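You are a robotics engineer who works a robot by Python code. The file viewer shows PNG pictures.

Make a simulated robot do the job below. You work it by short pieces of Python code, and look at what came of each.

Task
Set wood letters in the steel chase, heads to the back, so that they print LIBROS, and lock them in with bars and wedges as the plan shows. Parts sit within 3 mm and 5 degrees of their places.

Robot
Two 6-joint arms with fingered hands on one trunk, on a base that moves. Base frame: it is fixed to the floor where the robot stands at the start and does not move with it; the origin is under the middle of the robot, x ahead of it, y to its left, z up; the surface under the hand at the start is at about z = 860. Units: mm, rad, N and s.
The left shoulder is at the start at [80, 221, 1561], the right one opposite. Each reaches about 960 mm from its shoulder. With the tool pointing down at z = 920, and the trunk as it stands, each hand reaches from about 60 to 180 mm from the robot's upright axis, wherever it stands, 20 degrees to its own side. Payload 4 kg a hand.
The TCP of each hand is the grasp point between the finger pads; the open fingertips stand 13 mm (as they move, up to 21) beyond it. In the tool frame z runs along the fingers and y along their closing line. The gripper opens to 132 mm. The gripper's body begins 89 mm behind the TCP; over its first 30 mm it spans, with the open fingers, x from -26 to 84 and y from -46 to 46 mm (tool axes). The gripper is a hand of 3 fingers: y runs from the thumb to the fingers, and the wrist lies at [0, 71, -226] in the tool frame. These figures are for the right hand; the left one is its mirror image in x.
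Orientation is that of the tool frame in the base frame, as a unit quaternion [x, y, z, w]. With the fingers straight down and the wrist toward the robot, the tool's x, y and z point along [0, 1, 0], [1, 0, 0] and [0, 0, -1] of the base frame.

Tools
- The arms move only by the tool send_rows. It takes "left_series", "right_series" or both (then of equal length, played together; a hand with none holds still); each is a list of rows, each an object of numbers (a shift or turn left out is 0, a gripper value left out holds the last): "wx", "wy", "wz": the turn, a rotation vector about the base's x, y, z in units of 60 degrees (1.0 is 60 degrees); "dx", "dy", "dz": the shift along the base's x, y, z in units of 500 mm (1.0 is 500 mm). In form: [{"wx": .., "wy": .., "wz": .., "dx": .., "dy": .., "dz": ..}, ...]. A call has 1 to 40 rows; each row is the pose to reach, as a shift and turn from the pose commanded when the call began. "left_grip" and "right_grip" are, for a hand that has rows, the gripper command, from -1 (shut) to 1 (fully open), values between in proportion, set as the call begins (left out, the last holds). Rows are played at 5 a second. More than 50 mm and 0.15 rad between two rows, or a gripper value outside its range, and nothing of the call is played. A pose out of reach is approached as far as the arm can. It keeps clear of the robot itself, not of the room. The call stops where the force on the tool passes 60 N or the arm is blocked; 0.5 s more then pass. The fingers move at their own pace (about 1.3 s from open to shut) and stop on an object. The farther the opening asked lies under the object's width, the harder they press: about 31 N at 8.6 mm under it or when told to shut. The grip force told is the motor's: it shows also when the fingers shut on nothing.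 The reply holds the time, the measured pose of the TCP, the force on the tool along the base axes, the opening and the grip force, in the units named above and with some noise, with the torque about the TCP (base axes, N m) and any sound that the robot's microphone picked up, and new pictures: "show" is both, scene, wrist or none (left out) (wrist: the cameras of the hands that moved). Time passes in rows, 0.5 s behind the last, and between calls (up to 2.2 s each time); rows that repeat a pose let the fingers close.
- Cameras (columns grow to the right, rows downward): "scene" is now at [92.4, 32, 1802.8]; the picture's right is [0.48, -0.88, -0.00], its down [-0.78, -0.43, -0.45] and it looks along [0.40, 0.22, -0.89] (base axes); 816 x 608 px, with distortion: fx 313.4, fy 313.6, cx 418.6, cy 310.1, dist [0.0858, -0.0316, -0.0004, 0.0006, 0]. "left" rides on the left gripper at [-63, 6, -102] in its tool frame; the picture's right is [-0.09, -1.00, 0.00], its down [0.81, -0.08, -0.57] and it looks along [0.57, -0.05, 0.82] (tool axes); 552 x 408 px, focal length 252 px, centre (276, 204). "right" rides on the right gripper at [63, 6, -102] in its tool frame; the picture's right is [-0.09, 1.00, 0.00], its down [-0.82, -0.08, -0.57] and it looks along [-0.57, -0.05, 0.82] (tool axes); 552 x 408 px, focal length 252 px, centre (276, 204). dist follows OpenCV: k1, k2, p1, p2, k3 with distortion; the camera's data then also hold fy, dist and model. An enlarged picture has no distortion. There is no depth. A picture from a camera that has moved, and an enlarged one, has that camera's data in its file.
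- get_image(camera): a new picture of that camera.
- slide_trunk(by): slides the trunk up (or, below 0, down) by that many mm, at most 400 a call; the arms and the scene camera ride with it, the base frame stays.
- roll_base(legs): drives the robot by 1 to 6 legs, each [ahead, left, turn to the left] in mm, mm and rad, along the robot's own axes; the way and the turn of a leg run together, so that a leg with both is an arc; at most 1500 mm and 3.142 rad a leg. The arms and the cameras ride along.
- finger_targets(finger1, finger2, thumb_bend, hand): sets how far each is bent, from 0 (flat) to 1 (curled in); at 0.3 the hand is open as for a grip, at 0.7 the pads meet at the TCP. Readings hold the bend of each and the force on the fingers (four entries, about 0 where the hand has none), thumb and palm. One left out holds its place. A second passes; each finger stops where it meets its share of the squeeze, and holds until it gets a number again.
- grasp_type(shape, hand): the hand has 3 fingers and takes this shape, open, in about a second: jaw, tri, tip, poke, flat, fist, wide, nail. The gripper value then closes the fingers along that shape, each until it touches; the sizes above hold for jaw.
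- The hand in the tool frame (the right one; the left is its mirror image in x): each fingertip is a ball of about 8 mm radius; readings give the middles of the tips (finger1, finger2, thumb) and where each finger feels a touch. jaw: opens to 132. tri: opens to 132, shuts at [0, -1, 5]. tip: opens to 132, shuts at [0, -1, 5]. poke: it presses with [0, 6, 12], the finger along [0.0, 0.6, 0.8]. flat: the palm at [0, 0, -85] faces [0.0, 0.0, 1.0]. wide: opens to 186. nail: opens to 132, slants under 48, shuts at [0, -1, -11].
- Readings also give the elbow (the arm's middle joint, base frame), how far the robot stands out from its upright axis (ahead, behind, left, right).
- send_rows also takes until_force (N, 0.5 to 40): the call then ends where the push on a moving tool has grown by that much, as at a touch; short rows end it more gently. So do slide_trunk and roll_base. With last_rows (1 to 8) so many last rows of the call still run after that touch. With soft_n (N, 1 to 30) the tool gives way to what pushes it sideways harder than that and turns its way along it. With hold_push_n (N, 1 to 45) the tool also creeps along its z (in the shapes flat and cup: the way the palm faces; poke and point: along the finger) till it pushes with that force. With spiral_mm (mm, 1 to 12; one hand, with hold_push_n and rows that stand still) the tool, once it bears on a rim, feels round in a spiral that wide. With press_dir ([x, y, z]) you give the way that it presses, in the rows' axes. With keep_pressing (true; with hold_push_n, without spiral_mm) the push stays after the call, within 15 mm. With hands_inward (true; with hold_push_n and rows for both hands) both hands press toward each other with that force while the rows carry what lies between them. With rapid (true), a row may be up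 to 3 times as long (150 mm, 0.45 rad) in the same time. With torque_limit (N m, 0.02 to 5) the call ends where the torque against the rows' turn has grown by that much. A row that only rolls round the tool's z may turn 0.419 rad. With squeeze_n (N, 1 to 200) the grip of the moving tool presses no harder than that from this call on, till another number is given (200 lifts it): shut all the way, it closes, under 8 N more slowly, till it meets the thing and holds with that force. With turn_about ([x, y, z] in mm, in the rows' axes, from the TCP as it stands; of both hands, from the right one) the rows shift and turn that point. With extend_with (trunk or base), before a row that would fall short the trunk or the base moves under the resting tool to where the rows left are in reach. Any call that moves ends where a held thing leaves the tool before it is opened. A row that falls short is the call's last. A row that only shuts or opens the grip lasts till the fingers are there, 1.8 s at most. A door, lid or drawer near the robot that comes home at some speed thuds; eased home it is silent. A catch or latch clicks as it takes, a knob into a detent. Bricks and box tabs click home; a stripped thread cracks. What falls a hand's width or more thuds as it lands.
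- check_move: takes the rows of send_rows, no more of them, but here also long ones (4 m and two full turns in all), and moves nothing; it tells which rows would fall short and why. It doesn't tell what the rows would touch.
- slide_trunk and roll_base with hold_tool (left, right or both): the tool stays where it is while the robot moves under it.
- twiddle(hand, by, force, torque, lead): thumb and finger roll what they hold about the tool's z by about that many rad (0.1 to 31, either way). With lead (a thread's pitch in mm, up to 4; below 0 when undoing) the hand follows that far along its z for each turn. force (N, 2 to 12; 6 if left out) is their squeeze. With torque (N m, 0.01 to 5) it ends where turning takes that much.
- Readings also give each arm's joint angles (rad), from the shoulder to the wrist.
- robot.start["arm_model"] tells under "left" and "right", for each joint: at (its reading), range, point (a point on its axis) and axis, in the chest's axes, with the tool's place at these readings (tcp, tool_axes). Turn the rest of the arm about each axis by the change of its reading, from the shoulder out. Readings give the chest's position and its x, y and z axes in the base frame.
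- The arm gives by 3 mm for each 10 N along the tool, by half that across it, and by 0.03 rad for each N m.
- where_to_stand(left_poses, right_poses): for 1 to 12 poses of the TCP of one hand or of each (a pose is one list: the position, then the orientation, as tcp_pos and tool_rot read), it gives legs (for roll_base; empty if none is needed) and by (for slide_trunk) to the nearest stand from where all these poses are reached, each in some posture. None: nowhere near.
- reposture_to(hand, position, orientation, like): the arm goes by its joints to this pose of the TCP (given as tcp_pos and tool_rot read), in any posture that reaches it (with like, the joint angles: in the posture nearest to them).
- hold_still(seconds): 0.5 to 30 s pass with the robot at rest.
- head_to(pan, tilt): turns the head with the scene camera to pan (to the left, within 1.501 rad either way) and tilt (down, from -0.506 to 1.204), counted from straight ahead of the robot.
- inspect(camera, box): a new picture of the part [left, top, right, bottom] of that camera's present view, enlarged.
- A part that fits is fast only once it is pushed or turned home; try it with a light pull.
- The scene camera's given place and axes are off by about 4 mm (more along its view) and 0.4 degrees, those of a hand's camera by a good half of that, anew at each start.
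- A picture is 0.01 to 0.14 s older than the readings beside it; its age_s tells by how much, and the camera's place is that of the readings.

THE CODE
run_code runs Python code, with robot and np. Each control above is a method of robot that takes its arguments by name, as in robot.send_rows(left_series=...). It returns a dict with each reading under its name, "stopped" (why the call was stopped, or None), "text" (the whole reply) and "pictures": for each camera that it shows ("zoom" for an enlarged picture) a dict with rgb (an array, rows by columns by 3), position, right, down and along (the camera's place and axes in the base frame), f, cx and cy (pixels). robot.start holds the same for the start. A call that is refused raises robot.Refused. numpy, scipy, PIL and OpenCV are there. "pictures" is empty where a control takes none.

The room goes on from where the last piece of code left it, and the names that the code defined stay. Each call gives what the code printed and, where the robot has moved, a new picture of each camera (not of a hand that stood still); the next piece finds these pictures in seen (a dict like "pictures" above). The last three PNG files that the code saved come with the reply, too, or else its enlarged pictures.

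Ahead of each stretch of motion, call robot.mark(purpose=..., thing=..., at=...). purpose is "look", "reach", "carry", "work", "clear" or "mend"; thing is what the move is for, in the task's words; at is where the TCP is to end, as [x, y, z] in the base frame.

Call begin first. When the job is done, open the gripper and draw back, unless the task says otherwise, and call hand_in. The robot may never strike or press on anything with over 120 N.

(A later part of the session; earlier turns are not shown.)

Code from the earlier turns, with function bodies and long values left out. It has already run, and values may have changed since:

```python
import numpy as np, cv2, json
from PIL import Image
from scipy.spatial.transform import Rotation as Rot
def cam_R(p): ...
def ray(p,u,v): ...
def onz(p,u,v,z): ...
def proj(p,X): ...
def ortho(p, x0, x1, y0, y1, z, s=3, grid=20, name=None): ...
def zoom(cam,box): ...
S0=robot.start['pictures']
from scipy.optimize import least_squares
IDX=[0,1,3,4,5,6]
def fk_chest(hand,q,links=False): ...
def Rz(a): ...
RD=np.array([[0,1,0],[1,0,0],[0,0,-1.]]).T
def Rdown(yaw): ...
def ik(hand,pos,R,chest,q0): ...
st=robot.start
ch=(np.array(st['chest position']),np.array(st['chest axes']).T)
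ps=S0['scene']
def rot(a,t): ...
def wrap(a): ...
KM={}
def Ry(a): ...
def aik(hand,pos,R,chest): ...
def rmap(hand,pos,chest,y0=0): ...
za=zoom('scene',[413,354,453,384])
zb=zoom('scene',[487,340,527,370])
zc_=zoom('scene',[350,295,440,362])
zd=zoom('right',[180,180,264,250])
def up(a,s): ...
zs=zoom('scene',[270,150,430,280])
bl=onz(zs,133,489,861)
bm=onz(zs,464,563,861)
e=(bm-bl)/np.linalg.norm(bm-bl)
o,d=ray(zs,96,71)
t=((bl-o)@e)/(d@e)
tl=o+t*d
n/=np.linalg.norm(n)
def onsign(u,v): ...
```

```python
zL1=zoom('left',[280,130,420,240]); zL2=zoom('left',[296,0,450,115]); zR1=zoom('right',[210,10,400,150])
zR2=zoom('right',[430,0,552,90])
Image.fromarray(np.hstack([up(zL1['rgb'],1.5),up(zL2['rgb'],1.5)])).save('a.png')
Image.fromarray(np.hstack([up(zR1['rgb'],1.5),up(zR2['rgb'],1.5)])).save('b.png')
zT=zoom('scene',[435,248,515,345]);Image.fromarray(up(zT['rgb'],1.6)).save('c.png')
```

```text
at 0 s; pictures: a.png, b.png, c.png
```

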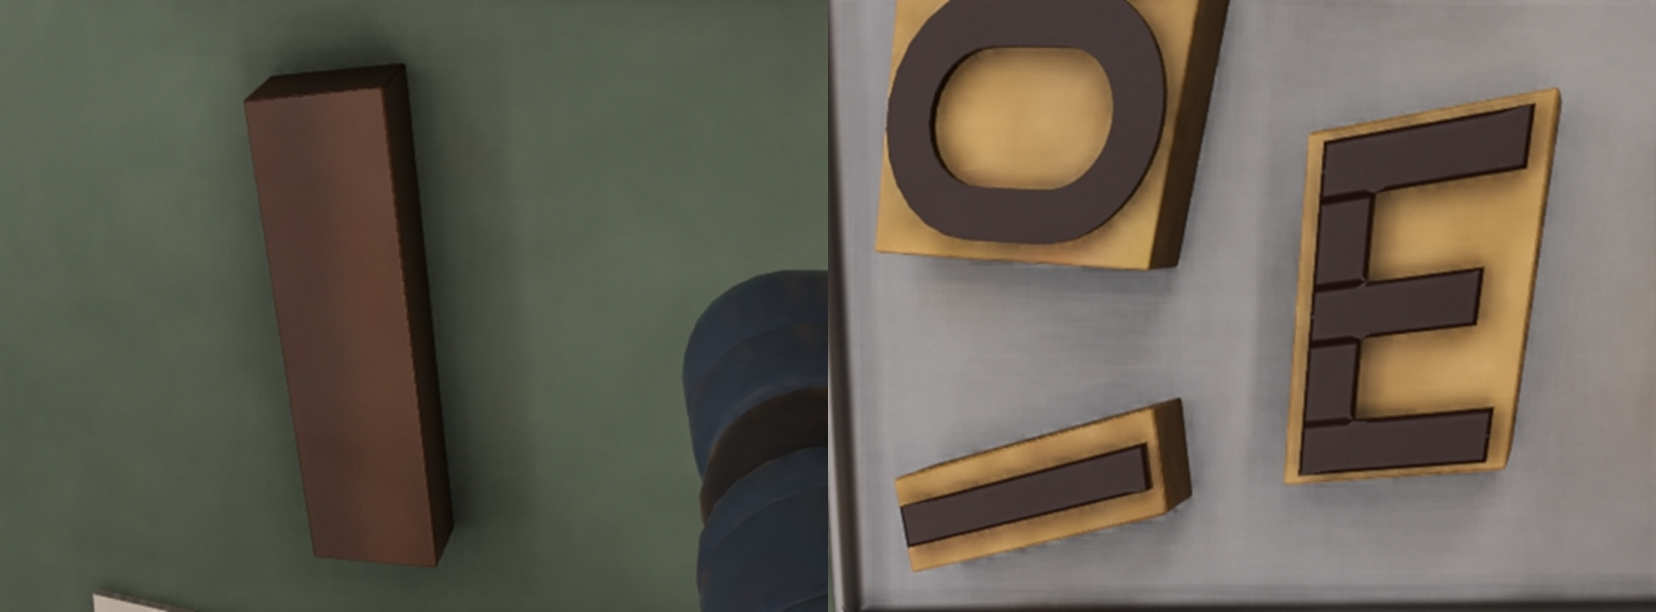

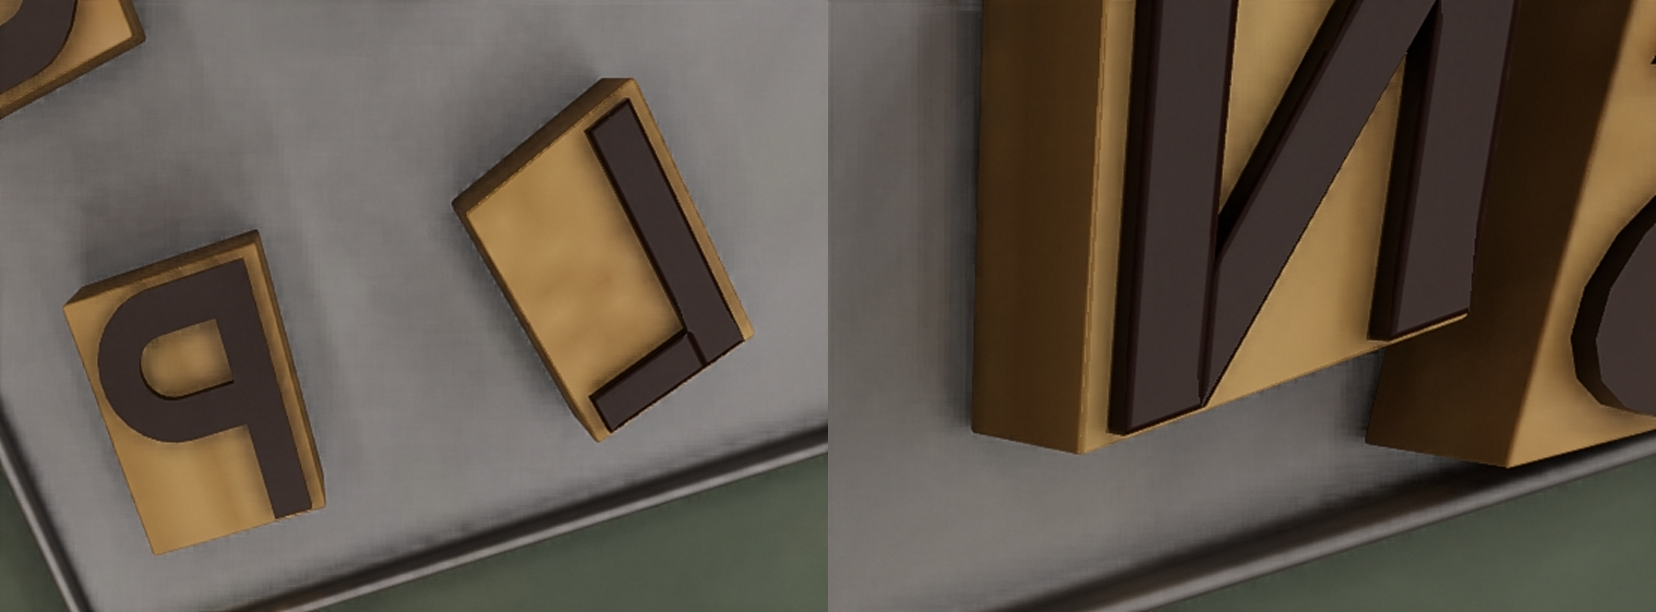

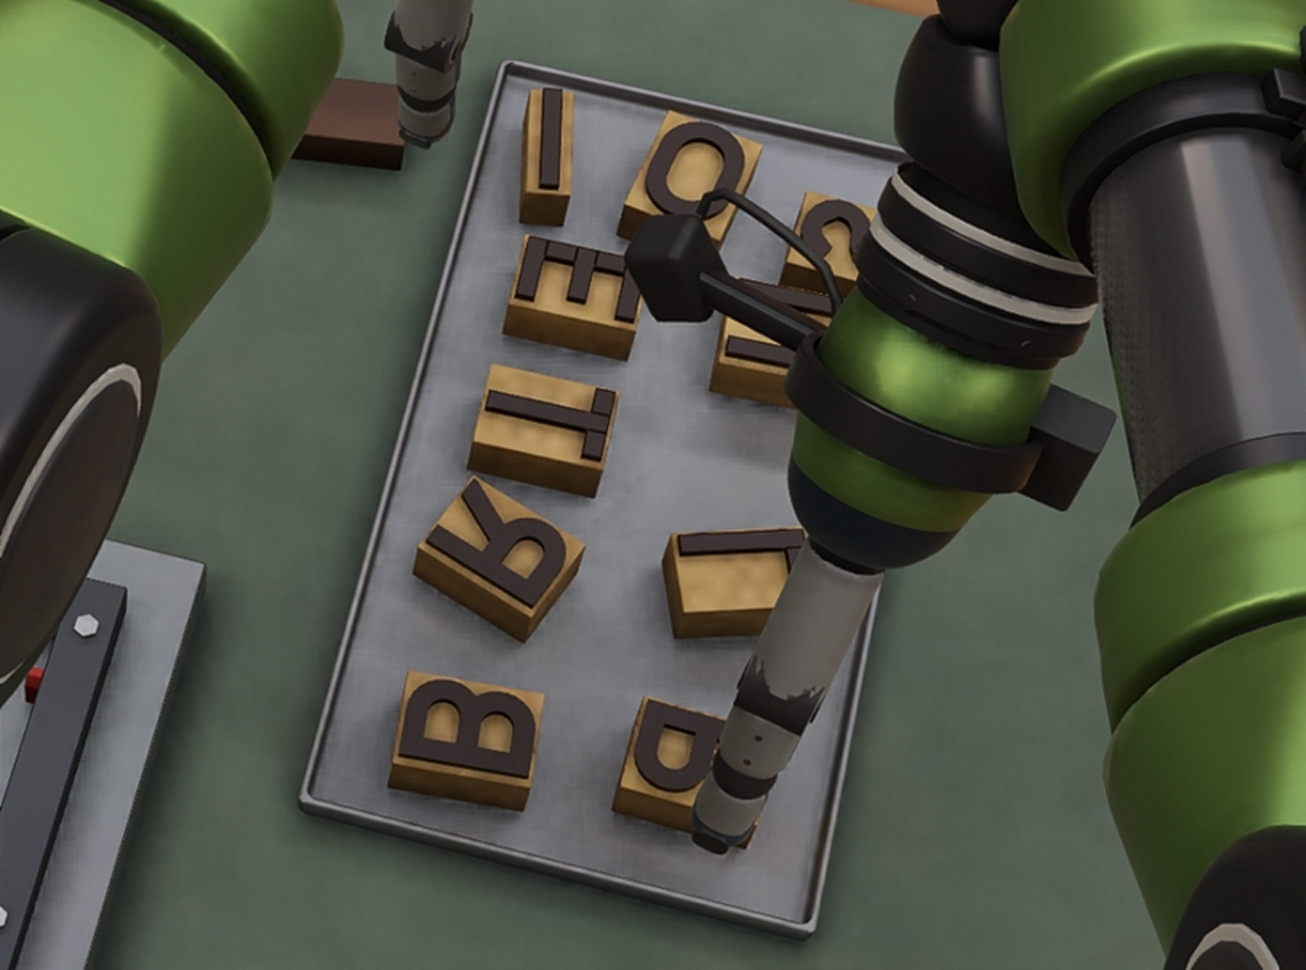

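```python
def boxpts(b):
    x,y,a,L,W,H,z0=b
    return lambda sx,sy,top: np.array([x,y,z0])+Rz(a)@np.array([sx*L/2,sy*W/2,H*top])
def fitbox(obs,b0,fix=()):
    b0=np.array(b0,float);free=[i for i in range(7) if i not in fix]
    def f(v):
        b=b0.copy();b[free]=v;P=boxpts(b)
        return np.concatenate([proj(p,P(*c))[0]-np.array(uv) for p,c,uv in obs])
    s=least_squares(f,b0[free],x_scale=np.array([1,1,.02,1,1,1,1])[free]);b=b0.copy();b[free]=s.x
    return b,np.sqrt(np.mean(s.fun**2))
def show(nm,r): b=r[0].copy();b[2]=np.degrees(b[2]);print(nm,b,'rms %.2f'%r[1])
def tri(obs):
    A=np.zeros((3,3));b=np.zeros(3)
    for p,uv in obs:
        o,d=ray(p,*uv);M=np.eye(3)-np.outer(d,d);A+=M;b+=M@o
    X=np.linalg.solve(A,b)
    return X,[round(float(np.linalg.norm(np.cross(X-ray(p,*uv)[0],ray(p,*uv)[1]))),2) for p,uv in obs]
q=lambda u,v,s=1.5,o=0:((u-o+.5)/s-.5,(v+.5)/s-.5)
# dark bar 1 (long axis ~ +y): sx=+1 is the +y end ; sy=+1 is -x side
show('dark1',fitbox([(zL1,(-1,-1,1),q(245,100)),(zL1,(-1,1,1),q(382,88)),(zL1,(1,1,1),q(436,567)),(zL1,(1,-1,1),q(315,555)),(zL1,(-1,-1,0),q(272,76)),(zL1,(-1,1,0),q(405,64)),(zL1,(1,1,0),q(454,525))],[735,300,1.9,105,27,20,860],fix=[6]))
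show('I left',fitbox([(zL2,(1,-1,1),q(896,479,o=828)),(zL2,(1,1,1),q(915,571,o=828)),(zL2,(-1,1,1),q(1166,512,o=828)),(zL2,(-1,-1,1),q(1152,407,o=828)),(zL2,(-1,-1,0),q(1181,399,o=828)),(zL2,(-1,1,0),q(1192,495,o=828))],[750,200,.4,45,14,22,862],fix=[6]))
T=lambda u,v:q(u,v,1.6)
show('I scene',fitbox([(zT,(1,1,1),T(529,90)),(zT,(1,-1,1),T(574,91)),(zT,(-1,-1,1),T(569,195)),(zT,(-1,1,1),T(524,193)),(zT,(-1,-1,0),T(563,225)),(zT,(-1,1,0),T(520,222))],[750,200,.4,45,14,22,862],fix=[6]))
show('B scene',fitbox([(zT,(1,1,1),T(546,686)),(zT,(1,-1,1),T(532,781)),(zT,(-1,-1,1),T(392,763)),(zT,(-1,1,1),T(408,672)),(zT,(1,-1,0),T(525,810)),(zT,(-1,-1,0),T(389,792))],[530,130,-1.3,45,34,22,862],fix=[6]))
show('R scene',fitbox([(zT,(1,1,1),T(586,544)),(zT,(1,-1,1),T(529,612)),(zT,(-1,-1,1),T(417,545)),(zT,(-1,1,1),T(474,477)),(zT,(1,-1,0),T(524,641)),(zT,(-1,-1,0),T(414,573))],[600,150,-1.7,45,34,22,862],fix=[6]))
show('L right',fitbox([(zR1,(1,-1,1),q(636,83)),(zR1,(1,1,1),q(467,215)),(zR1,(-1,1,1),q(598,442)),(zR1,(-1,-1,1),q(754,332)),(zR1,(1,1,0),q(453,202)),(zR1,(1,-1,0),q(603,78))],[630,80,2,45,34,22,862],fix=[6]))
print('I corner',tri([(zL2,q(1166,512,o=828)),(zT,T(524,193))]),tri([(zL2,q(1192,495,o=828)),(zT,T(520,222))]))
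print('L corner',tri([(zR1,q(467,215)),(zT,T(679,612))]),tri([(zR1,q(453,202)),(zT,T(675,638))]))
print('dark',tri([(zL1,q(405,64)),(zT,T(401,169))]),tri([(zL1,q(382,88)),(zT,T(404,144))]))
print('wedge',tri([(zd,q(322,200)),(zb,(1101-816,259))]),tri([(zd,q(440,195)),(zb,(1129-816,207))]),tri([(zd,q(401,556)),(zb,(1354-816,399))]),tri([(zd,q(503,554)),(zb,(1382-816,346))]),tri([(zd,q(373,99)),(zb,(1083-816,285))]))
```

```text
dark1 [726.12 301.79 110.63 102.33  26.19  15.83 860.  ] rms 0.35
I left [753.2  202.89  23.13  44.78  15.7   19.46 862.  ] rms 0.44
I scene [749.64 206.48  23.21  45.16  15.77  18.27 862.  ] rms 0.51
B scene [526.42 131.78 -70.14  44.67  33.61  22.88 862.  ] rms 1.09
R scene [593.04 151.44 -97.69  43.91  32.88  19.75 862.  ] rms 0.82
L right [623.38  74.44 121.64  44.46  29.89  21.44 862.  ] rms 0.75
I corner (array([731.46, 204.91, 871.15]), [1.78, 1.78]) (array([730.85, 204.13, 854.42]), [1.6, 1.6])
L corner (array([598.02,  87.43, 883.48]), [1.97, 1.97]) (array([598.49,  86.74, 864.3 ]), [0.97, 0.97])
dark (array([734.07, 253.99, 849.53]), [0.9, 0.9]) (array([734.4 , 254.39, 864.36]), [0.92, 0.92])
wedge (array([494.11, -28.13, 883.4 ]), [1.16, 1.16]) (array([507.37, -28.94, 882.95]), [1.2, 1.2]) (array([490.95, -83.  , 883.83]), [1.21, 1.21]) (array([503.95, -83.92, 883.8 ]), [1.16, 1.16]) (array([496.04, -28.19, 862.52]), [0.93, 0.93])
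at 0 s; pictures: none, as the robot has not moved
```

```python
zB=zoom('scene',[290,340,590,520]);Image.fromarray(up(zB['rgb'],1.5)).save('a.png')
TH=np.radians(14.0)
def toT(X): X=np.array(X,float); return Rz(-TH)@X
def toB(X): X=np.array(X,float); return Rz(TH)@X
for z in (0,200,300): print(z,[toT(onz(ps,*uv,z))[:2] for uv in [(385,437),(405,428),(440,442),(470,462),(479,482)]])
print('leg feet',[toT(onz(ps,*uv,0))[:2] for uv in [(463,419),(478,425),(483,428),(492,433),(305,380)]])
print('table edge',[toT(onz(ps,*uv,860))[:2] for uv in [(335,354),(420,376),(524,404)]])
```

```text
0 [array([209.91, 224.09]), array([278.71, 133.66]), array([260.17, -62.9 ]), array([ 209.97, -230.59]), array([ 135.86, -288.28])]
200 [array([197.43, 200.19]), array([258.6, 119.8]), array([242.12, -54.96]), array([ 197.48, -204.04]), array([ 131.6 , -255.34])]
300 [array([191.18, 188.25]), array([248.54, 112.87]), array([233.09, -50.99]), array([ 191.24, -190.77]), array([ 129.46, -238.86])]
leg feet [array([ 402.95, -158.62]), array([ 394.13, -241.82]), array([ 386.34, -269.91]), array([ 374.48, -319.49]), array([384.57, 758.73])]
table edge [array([345.54, 345.32]), array([344.72,  70.09]), array([ 343.68, -240.41])]
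at 0 s; pictures: a.png
```

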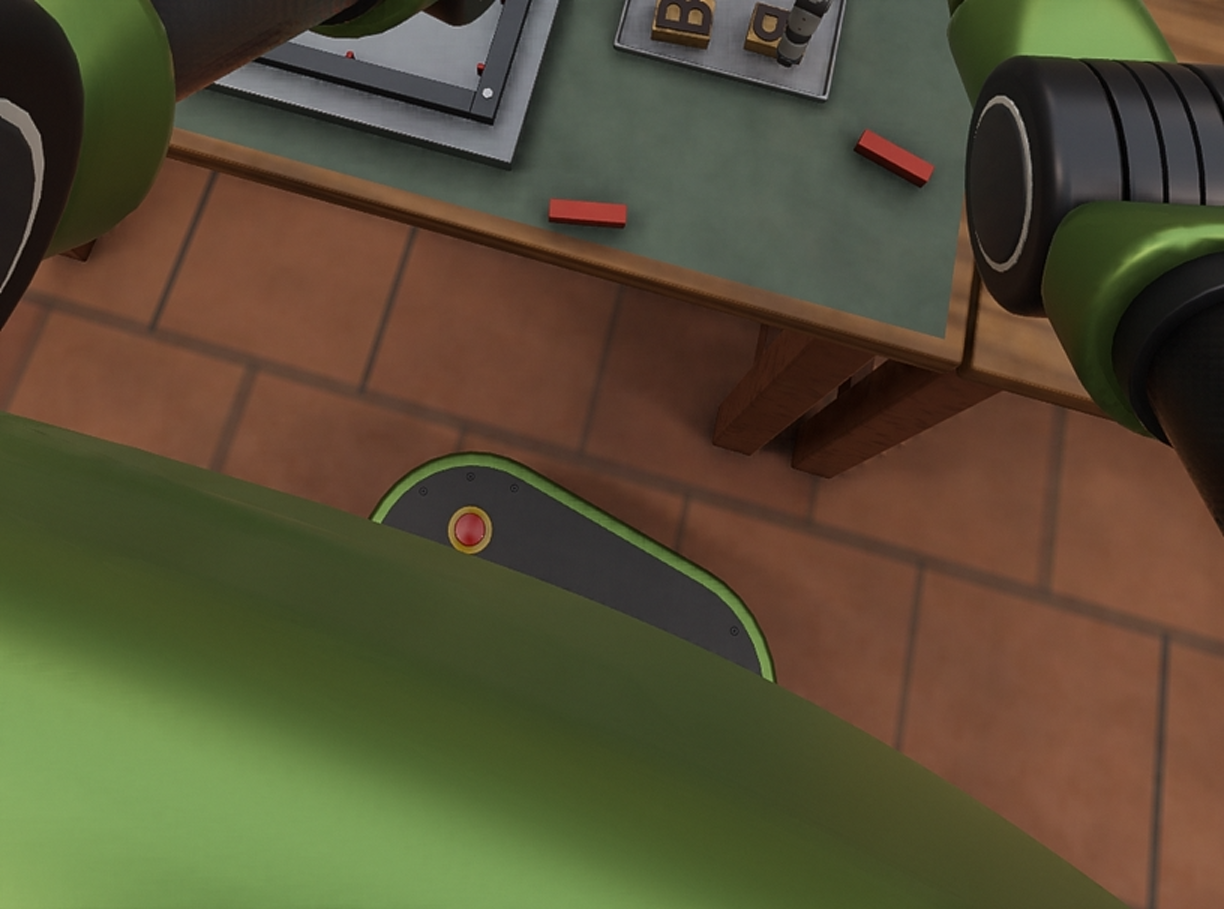

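```python
def Rx(a): return np.array([[1,0,0],[0,np.cos(a),-np.sin(a)],[0,np.sin(a),np.cos(a)]])
D2R=np.pi/180
def Rt(yaw,tx=0,ty=0): return Rdown(yaw*D2R)@Rx(tx*D2R)@Ry(ty*D2R)
def marg(hand,pos,R,chest):
    o=aik(hand,pos,R,chest)
    if not o: return -1,None
    q,m=o[0]
    m=min(m,(q[3]-.3),abs(q[5])-.2)
    return m,q
def psi(hand,pos,yaw,chest):
    S=chest[0]+chest[1]@KM[hand]['pts'][1]
    return (yaw-np.degrees(np.arctan2(pos[1]-S[1],pos[0]-S[0]))+180)%360-180
# name: pick (u,v,z), head heading, place(u,v,z), grip offsets allowed, tilts
OPS={
'S':((752,-84,887),0,(491,345,905),[0,180]),
'O':((770,-32,887),-8,(491,310,905),[0,180]),
'R':((612,3,887),-111.7,(491,275,905),[0,180]),
'B':((543,0,887),-84,(491,240,905),[0,180]),
'I':((778,17,887),9,(491,194,905),[90,-90]),
'L':((623,-79,887),107.6,(491,170,905),[0,180]),
'd1L':((777,117,883),96.6,(488,377,910),[0,180]),
'd1R':((777,117,883),96.6,(488,166,910),[0,180]),
'd2L':((609,640,883),98,(488,377,910),[0,180]),
'd2R':((609,640,883),98,(488,166,910),[0,180]),
'l1back':((524,683,883),-23,(529,212,910),[0]),
'l1back_':((524,683,883),157,(529,212,910),[0]),
'l1front':((524,683,883),-23,(457,212,910),[180]),
'l1front_':((524,683,883),157,(457,212,910),[180]),
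'l2back':((482,527,883),75,(529,212,910),[0]),
'l2back_':((482,527,883),-105,(529,212,910),[0]),
'l2front':((482,527,883),75,(457,212,910),[180]),
'l2front_':((482,527,883),-105,(457,212,910),[180]),
}
def best(hand,op,u0,v0,hd,zc,tilts=[(0,0)]):
    pk,h,pl,gs=OPS[op];chest=(np.array([u0,v0,zc],float),Rz(hd*D2R));res=[]
    for g in gs:
      for tx,ty in tilts:
        m1,q1=marg(hand,pk,Rt(h+g,tx,ty),chest);m2,q2=marg(hand,pl,Rt(g,tx,ty),chest)
        if min(m1,m2)>0.03:
            res.append((min(m1,m2),g,tx,ty,int(psi(hand,pk,h+g,chest)),int(psi(hand,pl,g,chest))))
    return sorted(res,reverse=True)
for u0,v0 in [(90,-50),(90,0),(100,50),(100,100),(100,150),(100,200),(100,250),(100,300),(0,250),(0,350),(100,400)]:
    print('== stand',u0,v0)
    for op in OPS:
        s=''
        for hand in ['left','right']:
            d={}
            for zc in range(1200,1590,20):
                for b in best(hand,op,u0,v0,0,zc):
                    if abs(b[4]-b[5])<190: d.setdefault((b[1],b[4],b[5]),[]).append(zc)
            for k,v in d.items(): s+=f' {hand[0]}{k} {v[0]}-{v[-1]};'
        if s: print('  ',op,s)
```

```text
== stand 90 -50
   S  r(180, 162, 117) 1200-1380;
   O  r(180, 150, 119) 1200-1460;
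   R  l(180, 88, 162) 1360-1580; r(0, -143, -59) 1340-1360; r(180, 36, 120) 1500-1520;
   B  l(180, 120, 167) 1280-1580; r(0, -119, -57) 1400-1440; r(180, 60, 122) 1500-1560;
   I  l(90, 112, 85) 1460-1480; r(-90, -106, -144) 1200-1380;
   L  r(0, 84, -53) 1480-1520;
   l1front  l(180, 102, 171) 1380-1480;
   l2front_  l(180, 26, 171) 1540-1580;
== stand 90 0
   S  r(180, 166, 119) 1200-1480;
   O  r(180, 154, 121) 1200-1540;
   R  l(180, 94, 170) 1340-1580; r(0, -138, -56) 1420-1460; r(180, 41, 123) 1520-1560;
   B  r(0, -114, -54) 1460-1500; r(180, 65, 125) 1480-1580;
   I  l(90, 117, 94) 1400-1480; r(-90, -102, -141) 1200-1420;
   L  l(180, -39, -171) 1480-1500; r(0, 90, -50) 1520-1580;
   d1R  l(180, -73, -170) 1340-1420;
   d2R  l(180, -125, -170) 1340-1540;
== stand 100 50
   S  r(180, 171, 121) 1360-1560;
   O  r(180, 158, 123) 1200-1580;
   R  r(0, -133, -54) 1480-1540; r(180, 46, 125) 1520-1580;
   B  r(180, 70, 127) 1480-1580; r(0, -109, -52) 1500-1560;
   I  l(90, 121, 103) 1360-1460; r(-90, -98, -139) 1200-1460;
   L  l(180, -34, -162) 1460-1460; r(0, 95, -47) 1540-1580;
   d1R  l(180, -69, -161) 1320-1400;
   d2R  l(180, -122, -161) 1260-1580;
   l1front_  l(180, -72, -168) 1400-1540;
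   l2front  l(180, -144, -168) 1340-1580;
== stand 100 100
   O  r(180, 163, 126) 1200-1580;
   R  r(0, -127, -51) 1520-1580; r(180, 52, 128) 1520-1580;
   B  r(180, 77, 131) 1460-1580; r(0, -102, -48) 1540-1580;
   I  l(90, 125, 111) 1320-1440; r(-90, -93, -134) 1220-1480;
   L  r(0, 102, -42) 1580-1580;
   d1R  l(180, -64, -153) 1320-1360;
   d2R  l(180, -118, -153) 1240-1580;
   l1front_  l(180, -69, -159) 1440-1580;
   l2front  l(180, -138, -159) 1300-1580;
== stand 100 150
   O  l(180, -154, -169) 1300-1400; r(180, 168, 129) 1200-1580;
   R  r(180, 58, 132) 1520-1580; r(0, -121, -47) 1540-1580;
   B  r(180, 84, 135) 1420-1580; r(0, -95, -44) 1560-1580;
   I  l(90, 129, 119) 1300-1400; r(-90, -89, -130) 1260-1480;
   d1R  l(180, -60, -146) 1280-1300;
   d2R  l(180, -113, -146) 1240-1580;
   l1front_  l(180, -64, -150) 1480-1580;
   l2front  l(180, -132, -150) 1260-1580;
== stand 100 200
   O  l(180, -150, -160) 1240-1320; r(180, 172, 133) 1460-1580;
   R  r(180, 65, 136) 1500-1580; r(0, -114, -43) 1580-1580;
   B  r(180, 92, 140) 1400-1580; r(0, -87, -39) 1580-1580;
   I  l(90, 132, 125) 1260-1340; r(-90, -84, -124) 1280-1480;
   d2L  l(180, -108, -172) 1420-1580;
   d2R  l(180, -108, -141) 1260-1580;
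   l1front_  l(180, -60, -143) 1500-1580;
   l2front  l(180, -124, -143) 1260-1580;
== stand 100 250
   R  r(180, 71, 142) 1460-1580;
   B  r(180, 100, 146) 1360-1580;
   I  l(90, 135, 131) 1240-1240; r(-90, -79, -117) 1320-1460;
   d2L  l(180, -103, -163) 1300-1580;
   d2R  l(180, -103, -135) 1300-1580; l(0, 76, 44) 1580-1580;
   l1back  l(0, -54, 36) 1580-1580;
   l1back_  l(0, 125, 36) 1580-1580;
   l1front_  l(180, -54, -137) 1540-1580;
   l2back  l(0, 64, 36) 1580-1580;
   l2back_  l(0, -115, 36) 1580-1580;
   l2front  l(180, -115, -137) 1300-1580;
== stand 100 300
   R  r(180, 78, 148) 1440-1580;
   B  r(180, 107, 152) 1320-1580;
   I  r(-90, -75, -110) 1340-1460; r(90, 104, 69) 1520-1520;
   d2L  l(180, -97, -155) 1340-1580;
   d2R  l(180, -97, -131) 1340-1580; l(0, 82, 48) 1540-1580;
   l1back  l(0, -48, 40) 1560-1580;
   l1back_  l(0, 131, 40) 1560-1580;
   l1front  r(180, 97, 154) 1280-1300;
   l1front_  l(180, -48, -132) 1560-1580;
   l2back  l(0, 73, 40) 1560-1580;
   l2back_  l(0, -106, 40) 1560-1580;
   l2front  l(180, -106, -132) 1340-1580;
   l2front_  r(180, 19, 154) 1480-1480;
== stand 0 250
   R  r(180, 70, 149) 1420-1540; r(0, -109, -30) 1560-1580;
   B  r(180, 99, 153) 1320-1580; r(0, -80, -26) 1580-1580;
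   d2L  l(180, -99, -167) 1260-1560;
   d2R  l(180, -99, -143) 1240-1560;
   l1back  l(0, -48, 29) 1540-1540;
   l1back_  l(0, 131, 29) 1540-1540;
   l1front_  l(180, -48, -146) 1500-1560;
   l2back  l(0, 66, 29) 1540-1540;
   l2back_  l(0, -113, 29) 1540-1540;
   l2front  l(180, -113, -146) 1280-1580;
== stand 0 350
   R  r(180, 81, 160) 1360-1540;
   B  r(180, 111, 164) 1260-1580;
   d2L  l(180, -89, -155) 1320-1560; l(0, 90, 24) 1580-1580;
   d2R  l(180, -89, -135) 1320-1560; l(0, 90, 44) 1460-1480;
   l1back_  l(0, 142, 38) 1460-1460;
   l1front  r(180, 106, 167) 1280-1280;
   l1front_  l(180, -37, -136) 1540-1580;
   l2back  l(0, 80, 38) 1460-1460;
   l2back_  l(0, -99, 38) 1460-1460; r(0, -149, -10) 1580-1580;
   l2front  l(180, -99, -136) 1340-1580;
   l2front_  r(180, 30, 167) 1440-1440;
== stand 100 400
   R  r(180, 90, 162) 1360-1580;
   B  r(180, 121, 168) 1300-1580;
   I  r(90, 113, 87) 1440-1500;
   d2L  l(180, -84, -142) 1400-1580;
   d2R  l(180, -84, -124) 1400-1580; l(0, 95, 55) 1480-1540;
   l1back_  l(0, 146, 48) 1500-1540;
   l1front  r(180, 101, 173) 1440-1500;
   l2back  l(0, 91, 48) 1500-1540;
   l2back_  l(0, -88, 48) 1500-1540;
   l2front  l(180, -88, -124) 1420-1580;
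   l2front_  r(180, 26, 173) 1560-1580;
at 0 s; pictures: none, as the robot has not moved
```

```python
def best2(hand,op,u0,v0,zc,tilts,gs=None,hd=0):
    pk,h,pl,gs0=OPS[op];chest=(np.array([u0,v0,zc],float),Rz(hd*D2R));res=[]
    for g in (gs or gs0):
      for tx,ty in tilts:
        ms=[marg(hand,np.array(p)+[0,0,dz],Rt(y,tx,ty),chest)[0] for p,y in ((pk,h+g),(pl,g)) for dz in (0,40)]
        a,b=int(psi(hand,pk,h+g,chest)),int(psi(hand,pl,g,chest))
        if abs(a-b)<190: res.append((round(min(min(ms),.15)-.003*(abs(tx)+abs(ty)),2),round(min(ms),2),g,tx,ty,a,b))
    return [tuple(float(x) for x in r) for r in sorted(res,reverse=True)[:1]]
tl=[(a,b) for a in (-8,-4,0,4,8) for b in (-10,-5,0,5,10)]
tlI=[(a,b) for a in (-15,-10,-5,0,5,10,15) for b in (-10,-5,0,5,10)]
for u0,v0 in [(100,0),(100,40),(120,40)]:
  for zc in (1400,1450,1500,1540):
    print('==',u0,v0,zc)
    for op in 'SORBL': print('  ',op,best2('right',op,u0,v0,zc,tl))
    print('   I',best2('right','I',u0,v0,zc,tlI,[90]),best2('right','I',u0,v0,zc,tlI,[-90]))
    print('   d1',marg('left',(777,117,883),Rt(-83.4),(np.array([u0,v0,zc],float),np.eye(3))))
```

```text
== 100 0 1400
   S [(0.13, 0.16, 180.0, 8.0, 0.0, 166.0, 119.0)]
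   O [(0.15, 0.38, 180.0, 0.0, 0.0, 154.0, 120.0)]
   R [(-0.09, -0.04, 0.0, -8.0, 10.0, -138.0, -57.0)]
   B [(-0.16, -0.1, 0.0, -8.0, 10.0, -115.0, -55.0)]
   L [(-0.27, -0.22, 0.0, -8.0, 10.0, 89.0, -51.0)]
   I [(-0.32, -0.25, 90.0, -15.0, -10.0, 77.0, 37.0)] [(0.15, 0.4, -90.0, 0.0, 0.0, -102.0, -142.0)]
   d1 (np.float64(0.23647043694915126), array([-0.28,  0.8 ,  0.  ,  0.71, -0.65, -1.77, -1.23]))
== 100 0 1450
   S [(0.15, 0.15, 180.0, 0.0, 0.0, 166.0, 119.0)]
   O [(0.15, 0.43, 180.0, 0.0, 0.0, 154.0, 120.0)]
   R [(0.03, 0.03, 0.0, 0.0, 0.0, -138.0, -57.0)]
   B [(-0.05, 0.01, 0.0, -8.0, 10.0, -115.0, -55.0)]
   L [(-0.16, -0.11, 0.0, -8.0, 10.0, 89.0, -51.0)]
   I [(-0.2, -0.13, 90.0, -15.0, -10.0, 77.0, 37.0)] [(0.14, 0.34, -90.0, 0.0, 5.0, -102.0, -142.0)]
   d1 (np.float64(-0.069573465018262), array([-0.28,  0.96,  0.  ,  0.23, -0.64, -1.52, -1.04]))
== 100 0 1500
   S [(0.14, 0.15, 180.0, 0.0, -5.0, 166.0, 119.0)]
   O [(0.15, 0.47, 180.0, 0.0, 0.0, 154.0, 120.0)]
   R [(0.13, 0.19, 0.0, -8.0, 0.0, -138.0, -57.0)]
   B [(0.07, 0.13, 0.0, -8.0, 10.0, -115.0, -55.0)]
   L [(-0.04, 0.01, 0.0, -8.0, 10.0, 89.0, -51.0)]
   I [(-1.0, -1.0, 90.0, 0.0, 0.0, 77.0, 37.0)] [(0.12, 0.17, -90.0, 0.0, 10.0, -102.0, -142.0)]
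   d1 (-1, None)
== 100 0 1540
   S [(0.08, 0.13, 180.0, 8.0, -10.0, 166.0, 119.0)]
   O [(0.15, 0.17, 180.0, 0.0, 0.0, 154.0, 120.0)]
   R [(0.1, 0.3, 0.0, -8.0, 10.0, -138.0, -57.0)]
   B [(0.13, 0.21, 0.0, -8.0, 0.0, -115.0, -55.0)]
   L [(0.06, 0.11, 0.0, -8.0, 10.0, 89.0, -51.0)]
   I [(-1.0, -1.0, 90.0, 0.0, 0.0, 77.0, 37.0)] [(-1.0, -1.0, -90.0, 0.0, 0.0, -102.0, -142.0)]
   d1 (-1, None)
== 100 40 1400
   S [(0.05, 0.11, 180.0, 8.0, 10.0, 170.0, 120.0)]
   O [(0.15, 0.3, 180.0, 0.0, 0.0, 157.0, 122.0)]
   R [(-0.16, -0.11, 0.0, -8.0, 10.0, -134.0, -55.0)]
   B [(-0.15, -0.09, 180.0, -8.0, -10.0, 69.0, 126.0)]
   L [(-0.33, -0.28, 0.0, -8.0, 10.0, 94.0, -48.0)]
   I [(-0.34, -0.26, 90.0, -15.0, -10.0, 80.0, 40.0)] [(0.15, 0.39, -90.0, 0.0, 0.0, -99.0, -139.0)]
   d1 (np.float64(0.25538867807486687), array([-0.34,  0.87,  0.  ,  0.57, -0.63, -1.75, -1.14]))
== 100 40 1450
   S [(0.1, 0.17, 180.0, 8.0, 10.0, 170.0, 120.0)]
   O [(0.15, 0.35, 180.0, 0.0, 0.0, 157.0, 122.0)]
   R [(-0.06, -0.0, 0.0, -8.0, 10.0, -134.0, -55.0)]
   B [(-0.03, 0.02, 180.0, -8.0, -10.0, 69.0, 126.0)]
   L [(-0.22, -0.17, 0.0, -8.0, 10.0, 94.0, -48.0)]
   I [(-0.22, -0.14, 90.0, -15.0, -10.0, 80.0, 40.0)] [(0.15, 0.21, -90.0, 0.0, 0.0, -99.0, -139.0)]
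   d1 (-1, None)
== 100 40 1500
   S [(0.12, 0.16, 180.0, 4.0, 5.0, 170.0, 120.0)]
   O [(0.15, 0.4, 180.0, 0.0, 0.0, 157.0, 122.0)]
   R [(0.06, 0.12, 0.0, -8.0, 10.0, -134.0, -55.0)]
   B [(0.09, 0.14, 180.0, -8.0, -10.0, 69.0, 126.0)]
   L [(-0.1, -0.05, 0.0, -8.0, 10.0, 94.0, -48.0)]
   I [(-0.09, -0.02, 90.0, -15.0, -10.0, 80.0, 40.0)] [(0.12, 0.31, -90.0, 0.0, 10.0, -99.0, -139.0)]
   d1 (-1, None)
== 100 40 1540
   S [(0.13, 0.17, 180.0, 8.0, 0.0, 170.0, 120.0)]
   O [(0.15, 0.44, 180.0, 0.0, 0.0, 157.0, 122.0)]
   R [(0.14, 0.18, 0.0, 0.0, 5.0, -134.0, -55.0)]
   B [(0.12, 0.17, 180.0, 0.0, -10.0, 69.0, 126.0)]
   L [(-0.0, 0.05, 0.0, -8.0, 10.0, 94.0, -48.0)]
   I [(-1.0, -1.0, 90.0, 0.0, 0.0, 80.0, 40.0)] [(-1.0, -1.0, -90.0, 0.0, 0.0, -99.0, -139.0)]
   d1 (-1, None)
== 120 40 1400
   S [(0.06, 0.11, 180.0, 8.0, 10.0, 170.0, 119.0)]
   O [(0.15, 0.3, 180.0, 0.0, 0.0, 157.0, 121.0)]
   R [(-0.17, -0.11, 0.0, -8.0, 10.0, -135.0, -57.0)]
   B [(-0.17, -0.11, 180.0, -8.0, -10.0, 68.0, 125.0)]
   L [(-0.33, -0.27, 0.0, -8.0, 10.0, 94.0, -49.0)]
   I [(-0.37, -0.29, 90.0, -15.0, -10.0, 80.0, 38.0)] [(0.15, 0.35, -90.0, 0.0, 0.0, -99.0, -141.0)]
   d1 (np.float64(0.1702110858053214), array([-0.35,  0.76,  0.  ,  0.78, -0.64, -1.84, -1.19]))
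== 120 40 1450
   S [(0.1, 0.17, 180.0, 8.0, 10.0, 170.0, 119.0)]
   O [(0.15, 0.35, 180.0, 0.0, 0.0, 157.0, 121.0)]
   R [(-0.06, -0.0, 0.0, -8.0, 10.0, -135.0, -57.0)]
   B [(-0.05, 0.0, 180.0, -8.0, -10.0, 68.0, 125.0)]
   L [(-0.22, -0.16, 0.0, -8.0, 10.0, 94.0, -49.0)]
   I [(-0.24, -0.17, 90.0, -15.0, -10.0, 80.0, 38.0)] [(0.15, 0.44, -90.0, 0.0, 0.0, -99.0, -141.0)]
   d1 (np.float64(0.1703464271649242), array([-0.35,  0.84,  0.  ,  0.47, -0.62, -1.66, -1.05]))
== 120 40 1500
   S [(0.12, 0.16, 180.0, 4.0, 5.0, 170.0, 119.0)]
   O [(0.15, 0.4, 180.0, 0.0, 0.0, 157.0, 121.0)]
   R [(0.06, 0.11, 0.0, -8.0, 10.0, -135.0, -57.0)]
   B [(0.07, 0.12, 180.0, -8.0, -10.0, 68.0, 125.0)]
   L [(-0.1, -0.05, 0.0, -8.0, 10.0, 94.0, -49.0)]
   I [(-0.12, -0.04, 90.0, -15.0, -10.0, 80.0, 38.0)] [(0.14, 0.33, -90.0, 0.0, 5.0, -99.0, -141.0)]
   d1 (-1, None)
== 120 40 1540
   S [(0.13, 0.18, 180.0, 8.0, 0.0, 170.0, 119.0)]
   O [(0.15, 0.45, 180.0, 0.0, 0.0, 157.0, 121.0)]
   R [(0.15, 0.16, 0.0, 0.0, 0.0, -135.0, -57.0)]
   B [(0.12, 0.15, 180.0, 0.0, -10.0, 68.0, 125.0)]
   L [(-0.0, 0.05, 0.0, -8.0, 10.0, 94.0, -49.0)]
   I [(-0.01, 0.06, 90.0, -15.0, -10.0, 80.0, 38.0)] [(0.12, 0.19, -90.0, 0.0, 10.0, -99.0, -141.0)]
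   d1 (-1, None)
at 0 s; pictures: none, as the robot has not moved
```

```python
zl2=zoom('left',[230,120,552,408]);Image.fromarray(up(zl2['rgb'],2)).save('a.png')
pl=S0['left']
for uv in [(292,237),(405,261),(284,400),(302,281),(388,308)]: print(uv,toT(onz(pl,*uv,862)))
print('d1',toT([726.1,301.8,860]))
print('sign TR',toT(onsign(705,195)[0]),'edge',toT(onsign(677,440)[0]),'TL',toT(onsign(96,71)[0]))
```

```text
(292, 237) [849.57 205.77 862.  ]
(405, 261) [702.28 204.79 862.  ]
(284, 400) [929.55 752.81 862.  ]
(302, 281) [840.59 289.95 862.  ]
(388, 308) [713.76 291.59 862.  ]
d1 [777.54 117.18 860.  ]
sign TR [ 813.92  212.63 1113.95] edge [728.05 211.89 972.77] TL [ 816.89  635.27 1118.56]
at 0 s; pictures: a.png
```

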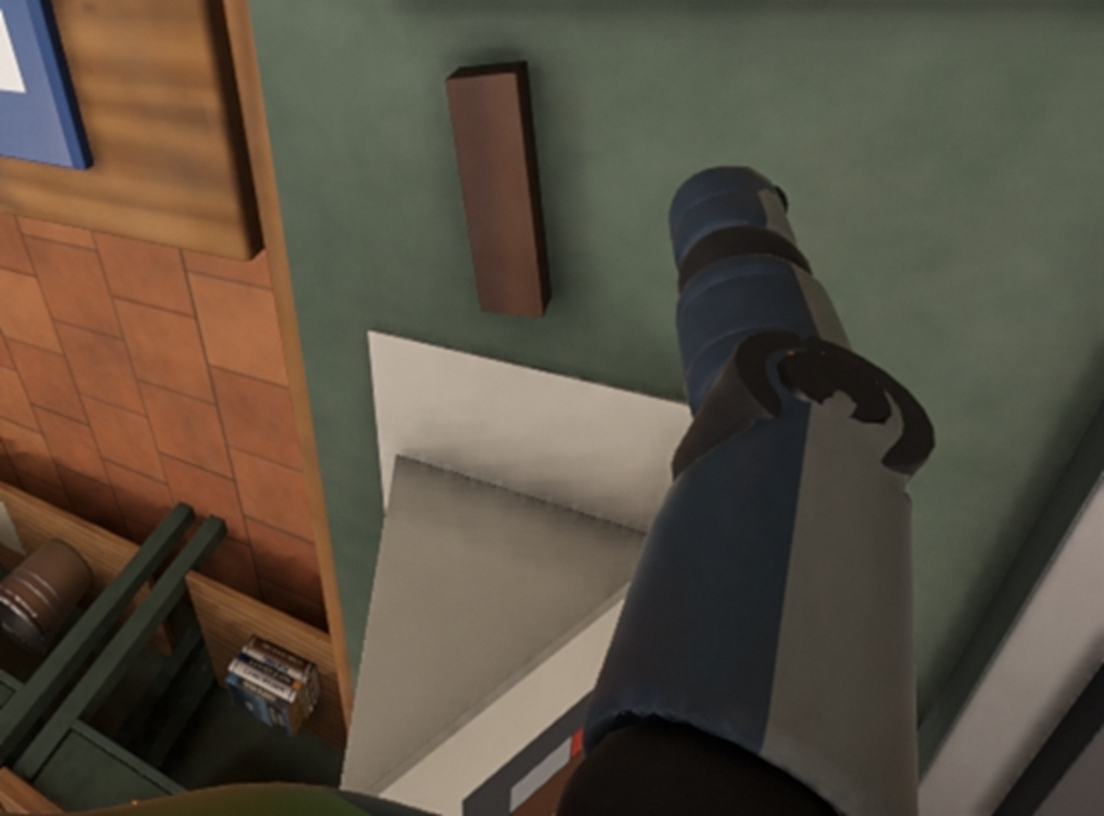

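```python
for nm,uv in dict(sign2BL=(583,313),sign2BR=(735,347),cup=(625,228),roller=(640,378),blue=(500,215)).items(): print(nm,toT(onz(ps,*uv,860)))
ST=dict(robot.start)
def upd(r):
    for k,v in r.items():
        if k not in('pictures',): ST[k]=v
    return r
def state(): return upd(robot.get_image(camera='scene'))
RTB=Rz(TH)
def cur(hand):
    return toT(ST[hand+'_tcp_pos']),RTB.T@Rot.from_quat(ST[hand+'_tool_rot']).as_matrix()
def chestT(): return toT(ST['chest position']),RTB.T@np.array(ST['chest axes']).T
def pose6(hand):
    p,R=cur(hand);e=Rot.from_matrix(RD.T@R).as_euler('ZXY',degrees=True);yaw=-e[0]
    ps_=psi(hand,p,yaw,chestT());S=chestT()[0]+chestT()[1]@KM[hand]['pts'][1]
    return np.r_[p,ps_+np.degrees(np.arctan2(p[1]-S[1],p[0]-S[0])),e[1],e[2]]
def P6(p):
    p=list(p)+[0]*(6-len(p));return np.array(p,float)
def dense(wps,rad=40):
    w=[P6(p) for p in wps];pts=[w[0]]
    for i in range(1,len(w)-1):
        a,b,c=w[i-1],w[i],w[i+1]
        la=max(np.linalg.norm((b-a)[:3]),3*np.linalg.norm((b-a)[3:]),1e-6);lc=max(np.linalg.norm((c-b)[:3]),3*np.linalg.norm((c-b)[3:]),1e-6)
        p0=b+(a-b)*min(.5,rad/la);p2=b+(c-b)*min(.5,rad/lc)
        pts+=list(np.linspace(pts[-1],p0,20)[1:])
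        pts+=[(1-t)**2*p0+2*t*(1-t)*b+t*t*p2 for t in np.linspace(0,1,21)[1:]]
    pts+=list(np.linspace(pts[-1],w[-1],30)[1:]);return np.array(pts)
def sample(wps,v=42,w=.135,n=None,rad=40,ramp=2.0):
    d=dense(wps,rad);Rs=Rot.from_matrix([Rt(*p[3:]) for p in d])
    ds=np.maximum(np.linalg.norm(np.diff(d[:,:3],axis=0),axis=1)/v,(Rs[1:]*Rs[:-1].inv()).magnitude()/w)+1e-9
    s=np.r_[0,np.cumsum(ds)];L=s[-1]
    N=n or max(1,int(np.ceil(L+min(ramp,2*np.sqrt(L)))))
    k=np.arange(N)+.5;sp=np.minimum(1,np.minimum(k,N-k)/ramp);c=np.cumsum(sp)/sp.sum()*L
    return np.array([np.interp(c,s,d[:,j]) for j in range(6)]).T
def torows(hand,S):
    p0,R0=cur(hand);rows=[];last=np.zeros(3)
    for p in S:
        d=RTB@(p[:3]-p0)/500;rv=Rot.from_matrix(RTB@Rt(*p[3:])@R0.T@RTB.T).as_rotvec()
        a=np.linalg.norm(rv)
        if a>1e-6:
            alt=rv*(a-2*np.pi)/a
            if np.linalg.norm(alt-last)<np.linalg.norm(rv-last): rv=alt
        last=rv;rv=rv/(np.pi/3)
        rows.append(dict(dx=float(d[0]),dy=float(d[1]),dz=float(d[2]),wx=float(rv[0]),wy=float(rv[1]),wz=float(rv[2])))
    return rows
def audit(hand,S,chest=None,verbose=True):
    chest=chest or chestT();ms=[];qs=[]
    for p in S:
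        o=aik(hand,p[:3],Rt(*p[3:]),chest)
        if not o: ms.append(-9);qs.append(np.full(7,np.nan))
        else: ms.append(o[0][1]);qs.append(o[0][0])
    qs=np.array(qs)
    if verbose: print(hand,len(S),'rows; margins',np.array(ms),'\n  max dq',np.nanmax(np.abs(np.diff(qs,axis=0)),axis=0) if len(S)>1 else '','q end',qs[-1])
    return np.array(ms),qs
def rep(hand,r=None):
    print(hand,'pose',pose6(hand),'F',toT(ST[hand+'_wrist_force']),'w',ST[hand+'_gripper_width'],'gf',ST[hand+'_grip_force'],'stop',ST.get('stopped'),'t',ST['time'],'zc',ST['chest position'][2])
def grip(w): return float(np.clip(2*w/132-1,-1,1))
def mark(purpose,thing,p): robot.mark(purpose=purpose,thing=thing,at=[float(x) for x in toB(np.array(p[:3],float))])
print(pose6('left'),pose6('right'))
A=(np.array([90,10,1410.]),np.eye(3))
for z in (883,920,960,1000): print(z,[round(marg('left',(777,105,z),Rt(-83.4,0,ty),A)[0],2) for ty in (-10,0,10)],[round(marg('right',(700,-200,z),Rt(-81,0,ty),A)[0],2) for ty in (-10,0,10)],[round(marg('right',(778,17,z),Rt(-81,0,ty),A)[0],2) for ty in (-10,0,10)])
print(robot.get_image(camera='right').keys())
```

```text
sign2BL [ 687.14 -394.47  860.  ]
sign2BR [ 681.58 -827.04  860.  ]
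cup [1089.06 -528.51  860.  ]
roller [ 508.77 -555.65  860.  ]
blue [1046.72  -72.01  860.  ]
[ 760.88   39.6  1030.8   -14.    -28.66   -0.  ] [559.59 -95.21 986.1  -14.     0.08  -0.08]
883 [-1, np.float64(0.12), np.float64(0.3)] [np.float64(0.1), np.float64(0.15), np.float64(0.23)] [-1, np.float64(0.24), np.float64(0.61)]
920 [-1, np.float64(0.2), np.float64(0.21)] [np.float64(0.02), np.float64(0.08), np.float64(0.16)] [-1, np.float64(0.43), np.float64(0.54)]
960 [-1, np.float64(0.1), np.float64(0.13)] [np.float64(-0.06), np.float64(-0.0), np.float64(0.08)] [np.float64(-0.02), np.float64(0.41), np.float64(0.46)]
1000 [np.float64(0.05), np.float64(0.01), np.float64(0.05)] [np.float64(-0.13), np.float64(-0.07), np.float64(0.01)] [np.float64(0.28), np.float64(0.32), np.float64(0.38)]
dict_keys(['stopped', 'text', 'taken', 'pictures'])
at 0 s; pictures: none, as the robot has not moved
```

```python
def preroll(p,stand,zc):
    # pose now that becomes p once the robot stands at stand (heading 0 in table frame) with the chest at zc
    cp,cR=chestT();hd=np.arctan2(cR[1,0],cR[0,0]);p=P6(p)
    rel=p[:3]-np.array([stand[0],stand[1],zc]);return np.r_[cp+Rz(hd)@rel,p[3]+np.degrees(hd),p[4:]]
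Lp=preroll((775,100,965,-83.4,0,8),(90,10),1410);Rp=preroll((700,-215,960,-81,0,15),(90,10),1410)
print(Lp,Rp)
SL=sample([pose6('left'),Lp],n=14);SR=sample([pose6('right'),(550,-230,1040,-58,-8,5),Rp],n=14,rad=200)
audit('left',SL);audit('right',SR)
print(robot.check_move(left_series=torows('left',SL),right_series=torows('right',SR))['text'])
```

```text
[ 692.59  -78.07 1116.    -97.4     0.      8.  ] [ 543.61 -365.57 1111.    -95.      0.     15.  ]
left 14 rows; margins [0.19 0.15 0.11 0.08 0.06 0.04 0.03 0.02 0.03 0.03 0.05 0.07 0.09 0.1 ] 
  max dq [0.03 0.02 0.   0.04 0.07 0.04 0.11] q end [-0.33  0.73  0.    1.04 -0.73 -1.91 -1.27]
right 14 rows; margins [-0.01 -0.04 -0.07 -0.07 -0.07 -0.05 -0.04 -0.02 -0.01  0.02  0.04  0.08  0.11  0.12] 
  max dq [0.06 0.07 0.   0.15 0.05 0.04 0.1 ] q end [ 0.17  0.36  0.    1.63  0.79 -1.89  1.45]
right hand would fall short: row 1, 2, 3, 4, 5, 6, 7, 8, 9, 10, 11, 12, 13, 14 (row 1: joint 5 at its end (1 is at the shoulder); short by 4.0 mm and 0.017 rad; another posture of the arm reaches the last pose; with extend_with the robot looks for a place from which the rows are in reach)
left fingertips at the last pose, as now bent (base frame): [[686.0, 15.0, 1110.0], [710.0, 18.0, 1113.0], [681.0, 165.0, 1113.0]]
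right fingertips at the last pose, as now bent (base frame): [[638.0, -295.0, 1111.0], [615.0, -298.0, 1104.0], [603.0, -150.0, 1108.0]]
at 0 s; pictures: scene
```

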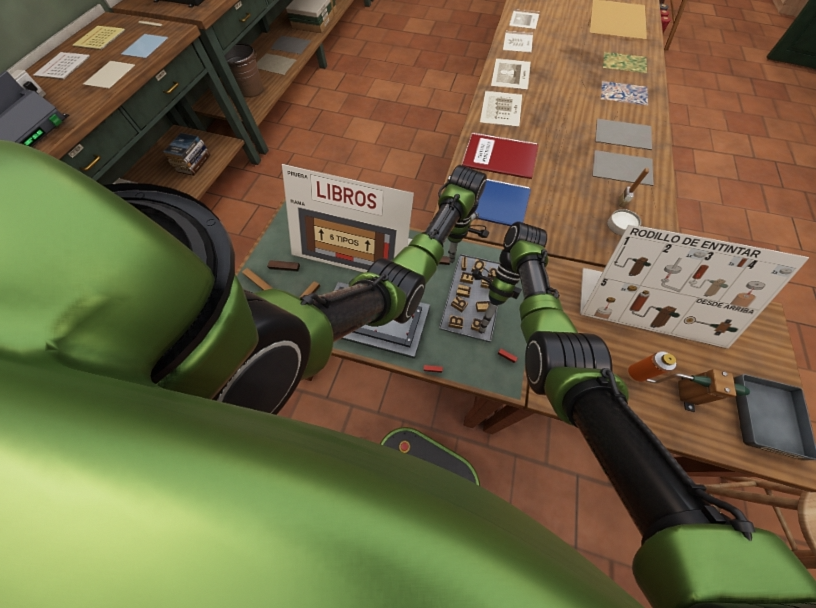

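```python
SL=sample([pose6('left'),(725,-20,1075,-55,-18,6),Lp],n=15,rad=200)
SR=sample([pose6('right'),(575,-150,1000,-40,-18,8),Rp],n=15,rad=200)
audit('left',SL);audit('right',SR)
c=robot.check_move(left_series=torows('left',SL),right_series=torows('right',SR))['text'];print(c)
if 'fall short' not in c:
    mark('reach','dark bar (left hand), letter I (right hand)',Lp)
    r=upd(robot.send_rows(left_series=torows('left',SL),right_series=torows('right',SR),left_grip=grip(122),right_grip=grip(40)))
    rep('left');rep('right');print(r['text'])
```

```text
left 15 rows; margins [0.19 0.16 0.12 0.09 0.06 0.04 0.03 0.02 0.02 0.03 0.04 0.05 0.07 0.09 0.1 ] 
  max dq [0.03 0.01 0.   0.02 0.06 0.04 0.1 ] q end [-0.33  0.73  0.    1.04 -0.73 -1.91 -1.27]
right 15 rows; margins [ 0.   -0.01  0.01  0.05  0.07  0.08  0.08  0.07  0.07  0.06  0.07  0.08  0.09  0.11  0.12] 
  max dq [0.06 0.08 0.   0.16 0.05 0.03 0.08] q end [ 0.17  0.36  0.    1.63  0.79 -1.89  1.45]
right hand would fall short: row 2 (row 2: joint 5 at its end (1 is at the shoulder); short by 9.0 mm and 0.087 rad; another posture of the arm reaches the last pose; with extend_with the robot looks for a place from which the rows are in reach)
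left fingertips at the last pose, as now bent (base frame): [[686.0, 15.0, 1110.0], [710.0, 18.0, 1113.0], [681.0, 165.0, 1113.0]]
right fingertips at the last pose, as now bent (base frame): [[638.0, -295.0, 1111.0], [615.0, -298.0, 1104.0], [603.0, -150.0, 1108.0]]
at 0 s; pictures: scene
```

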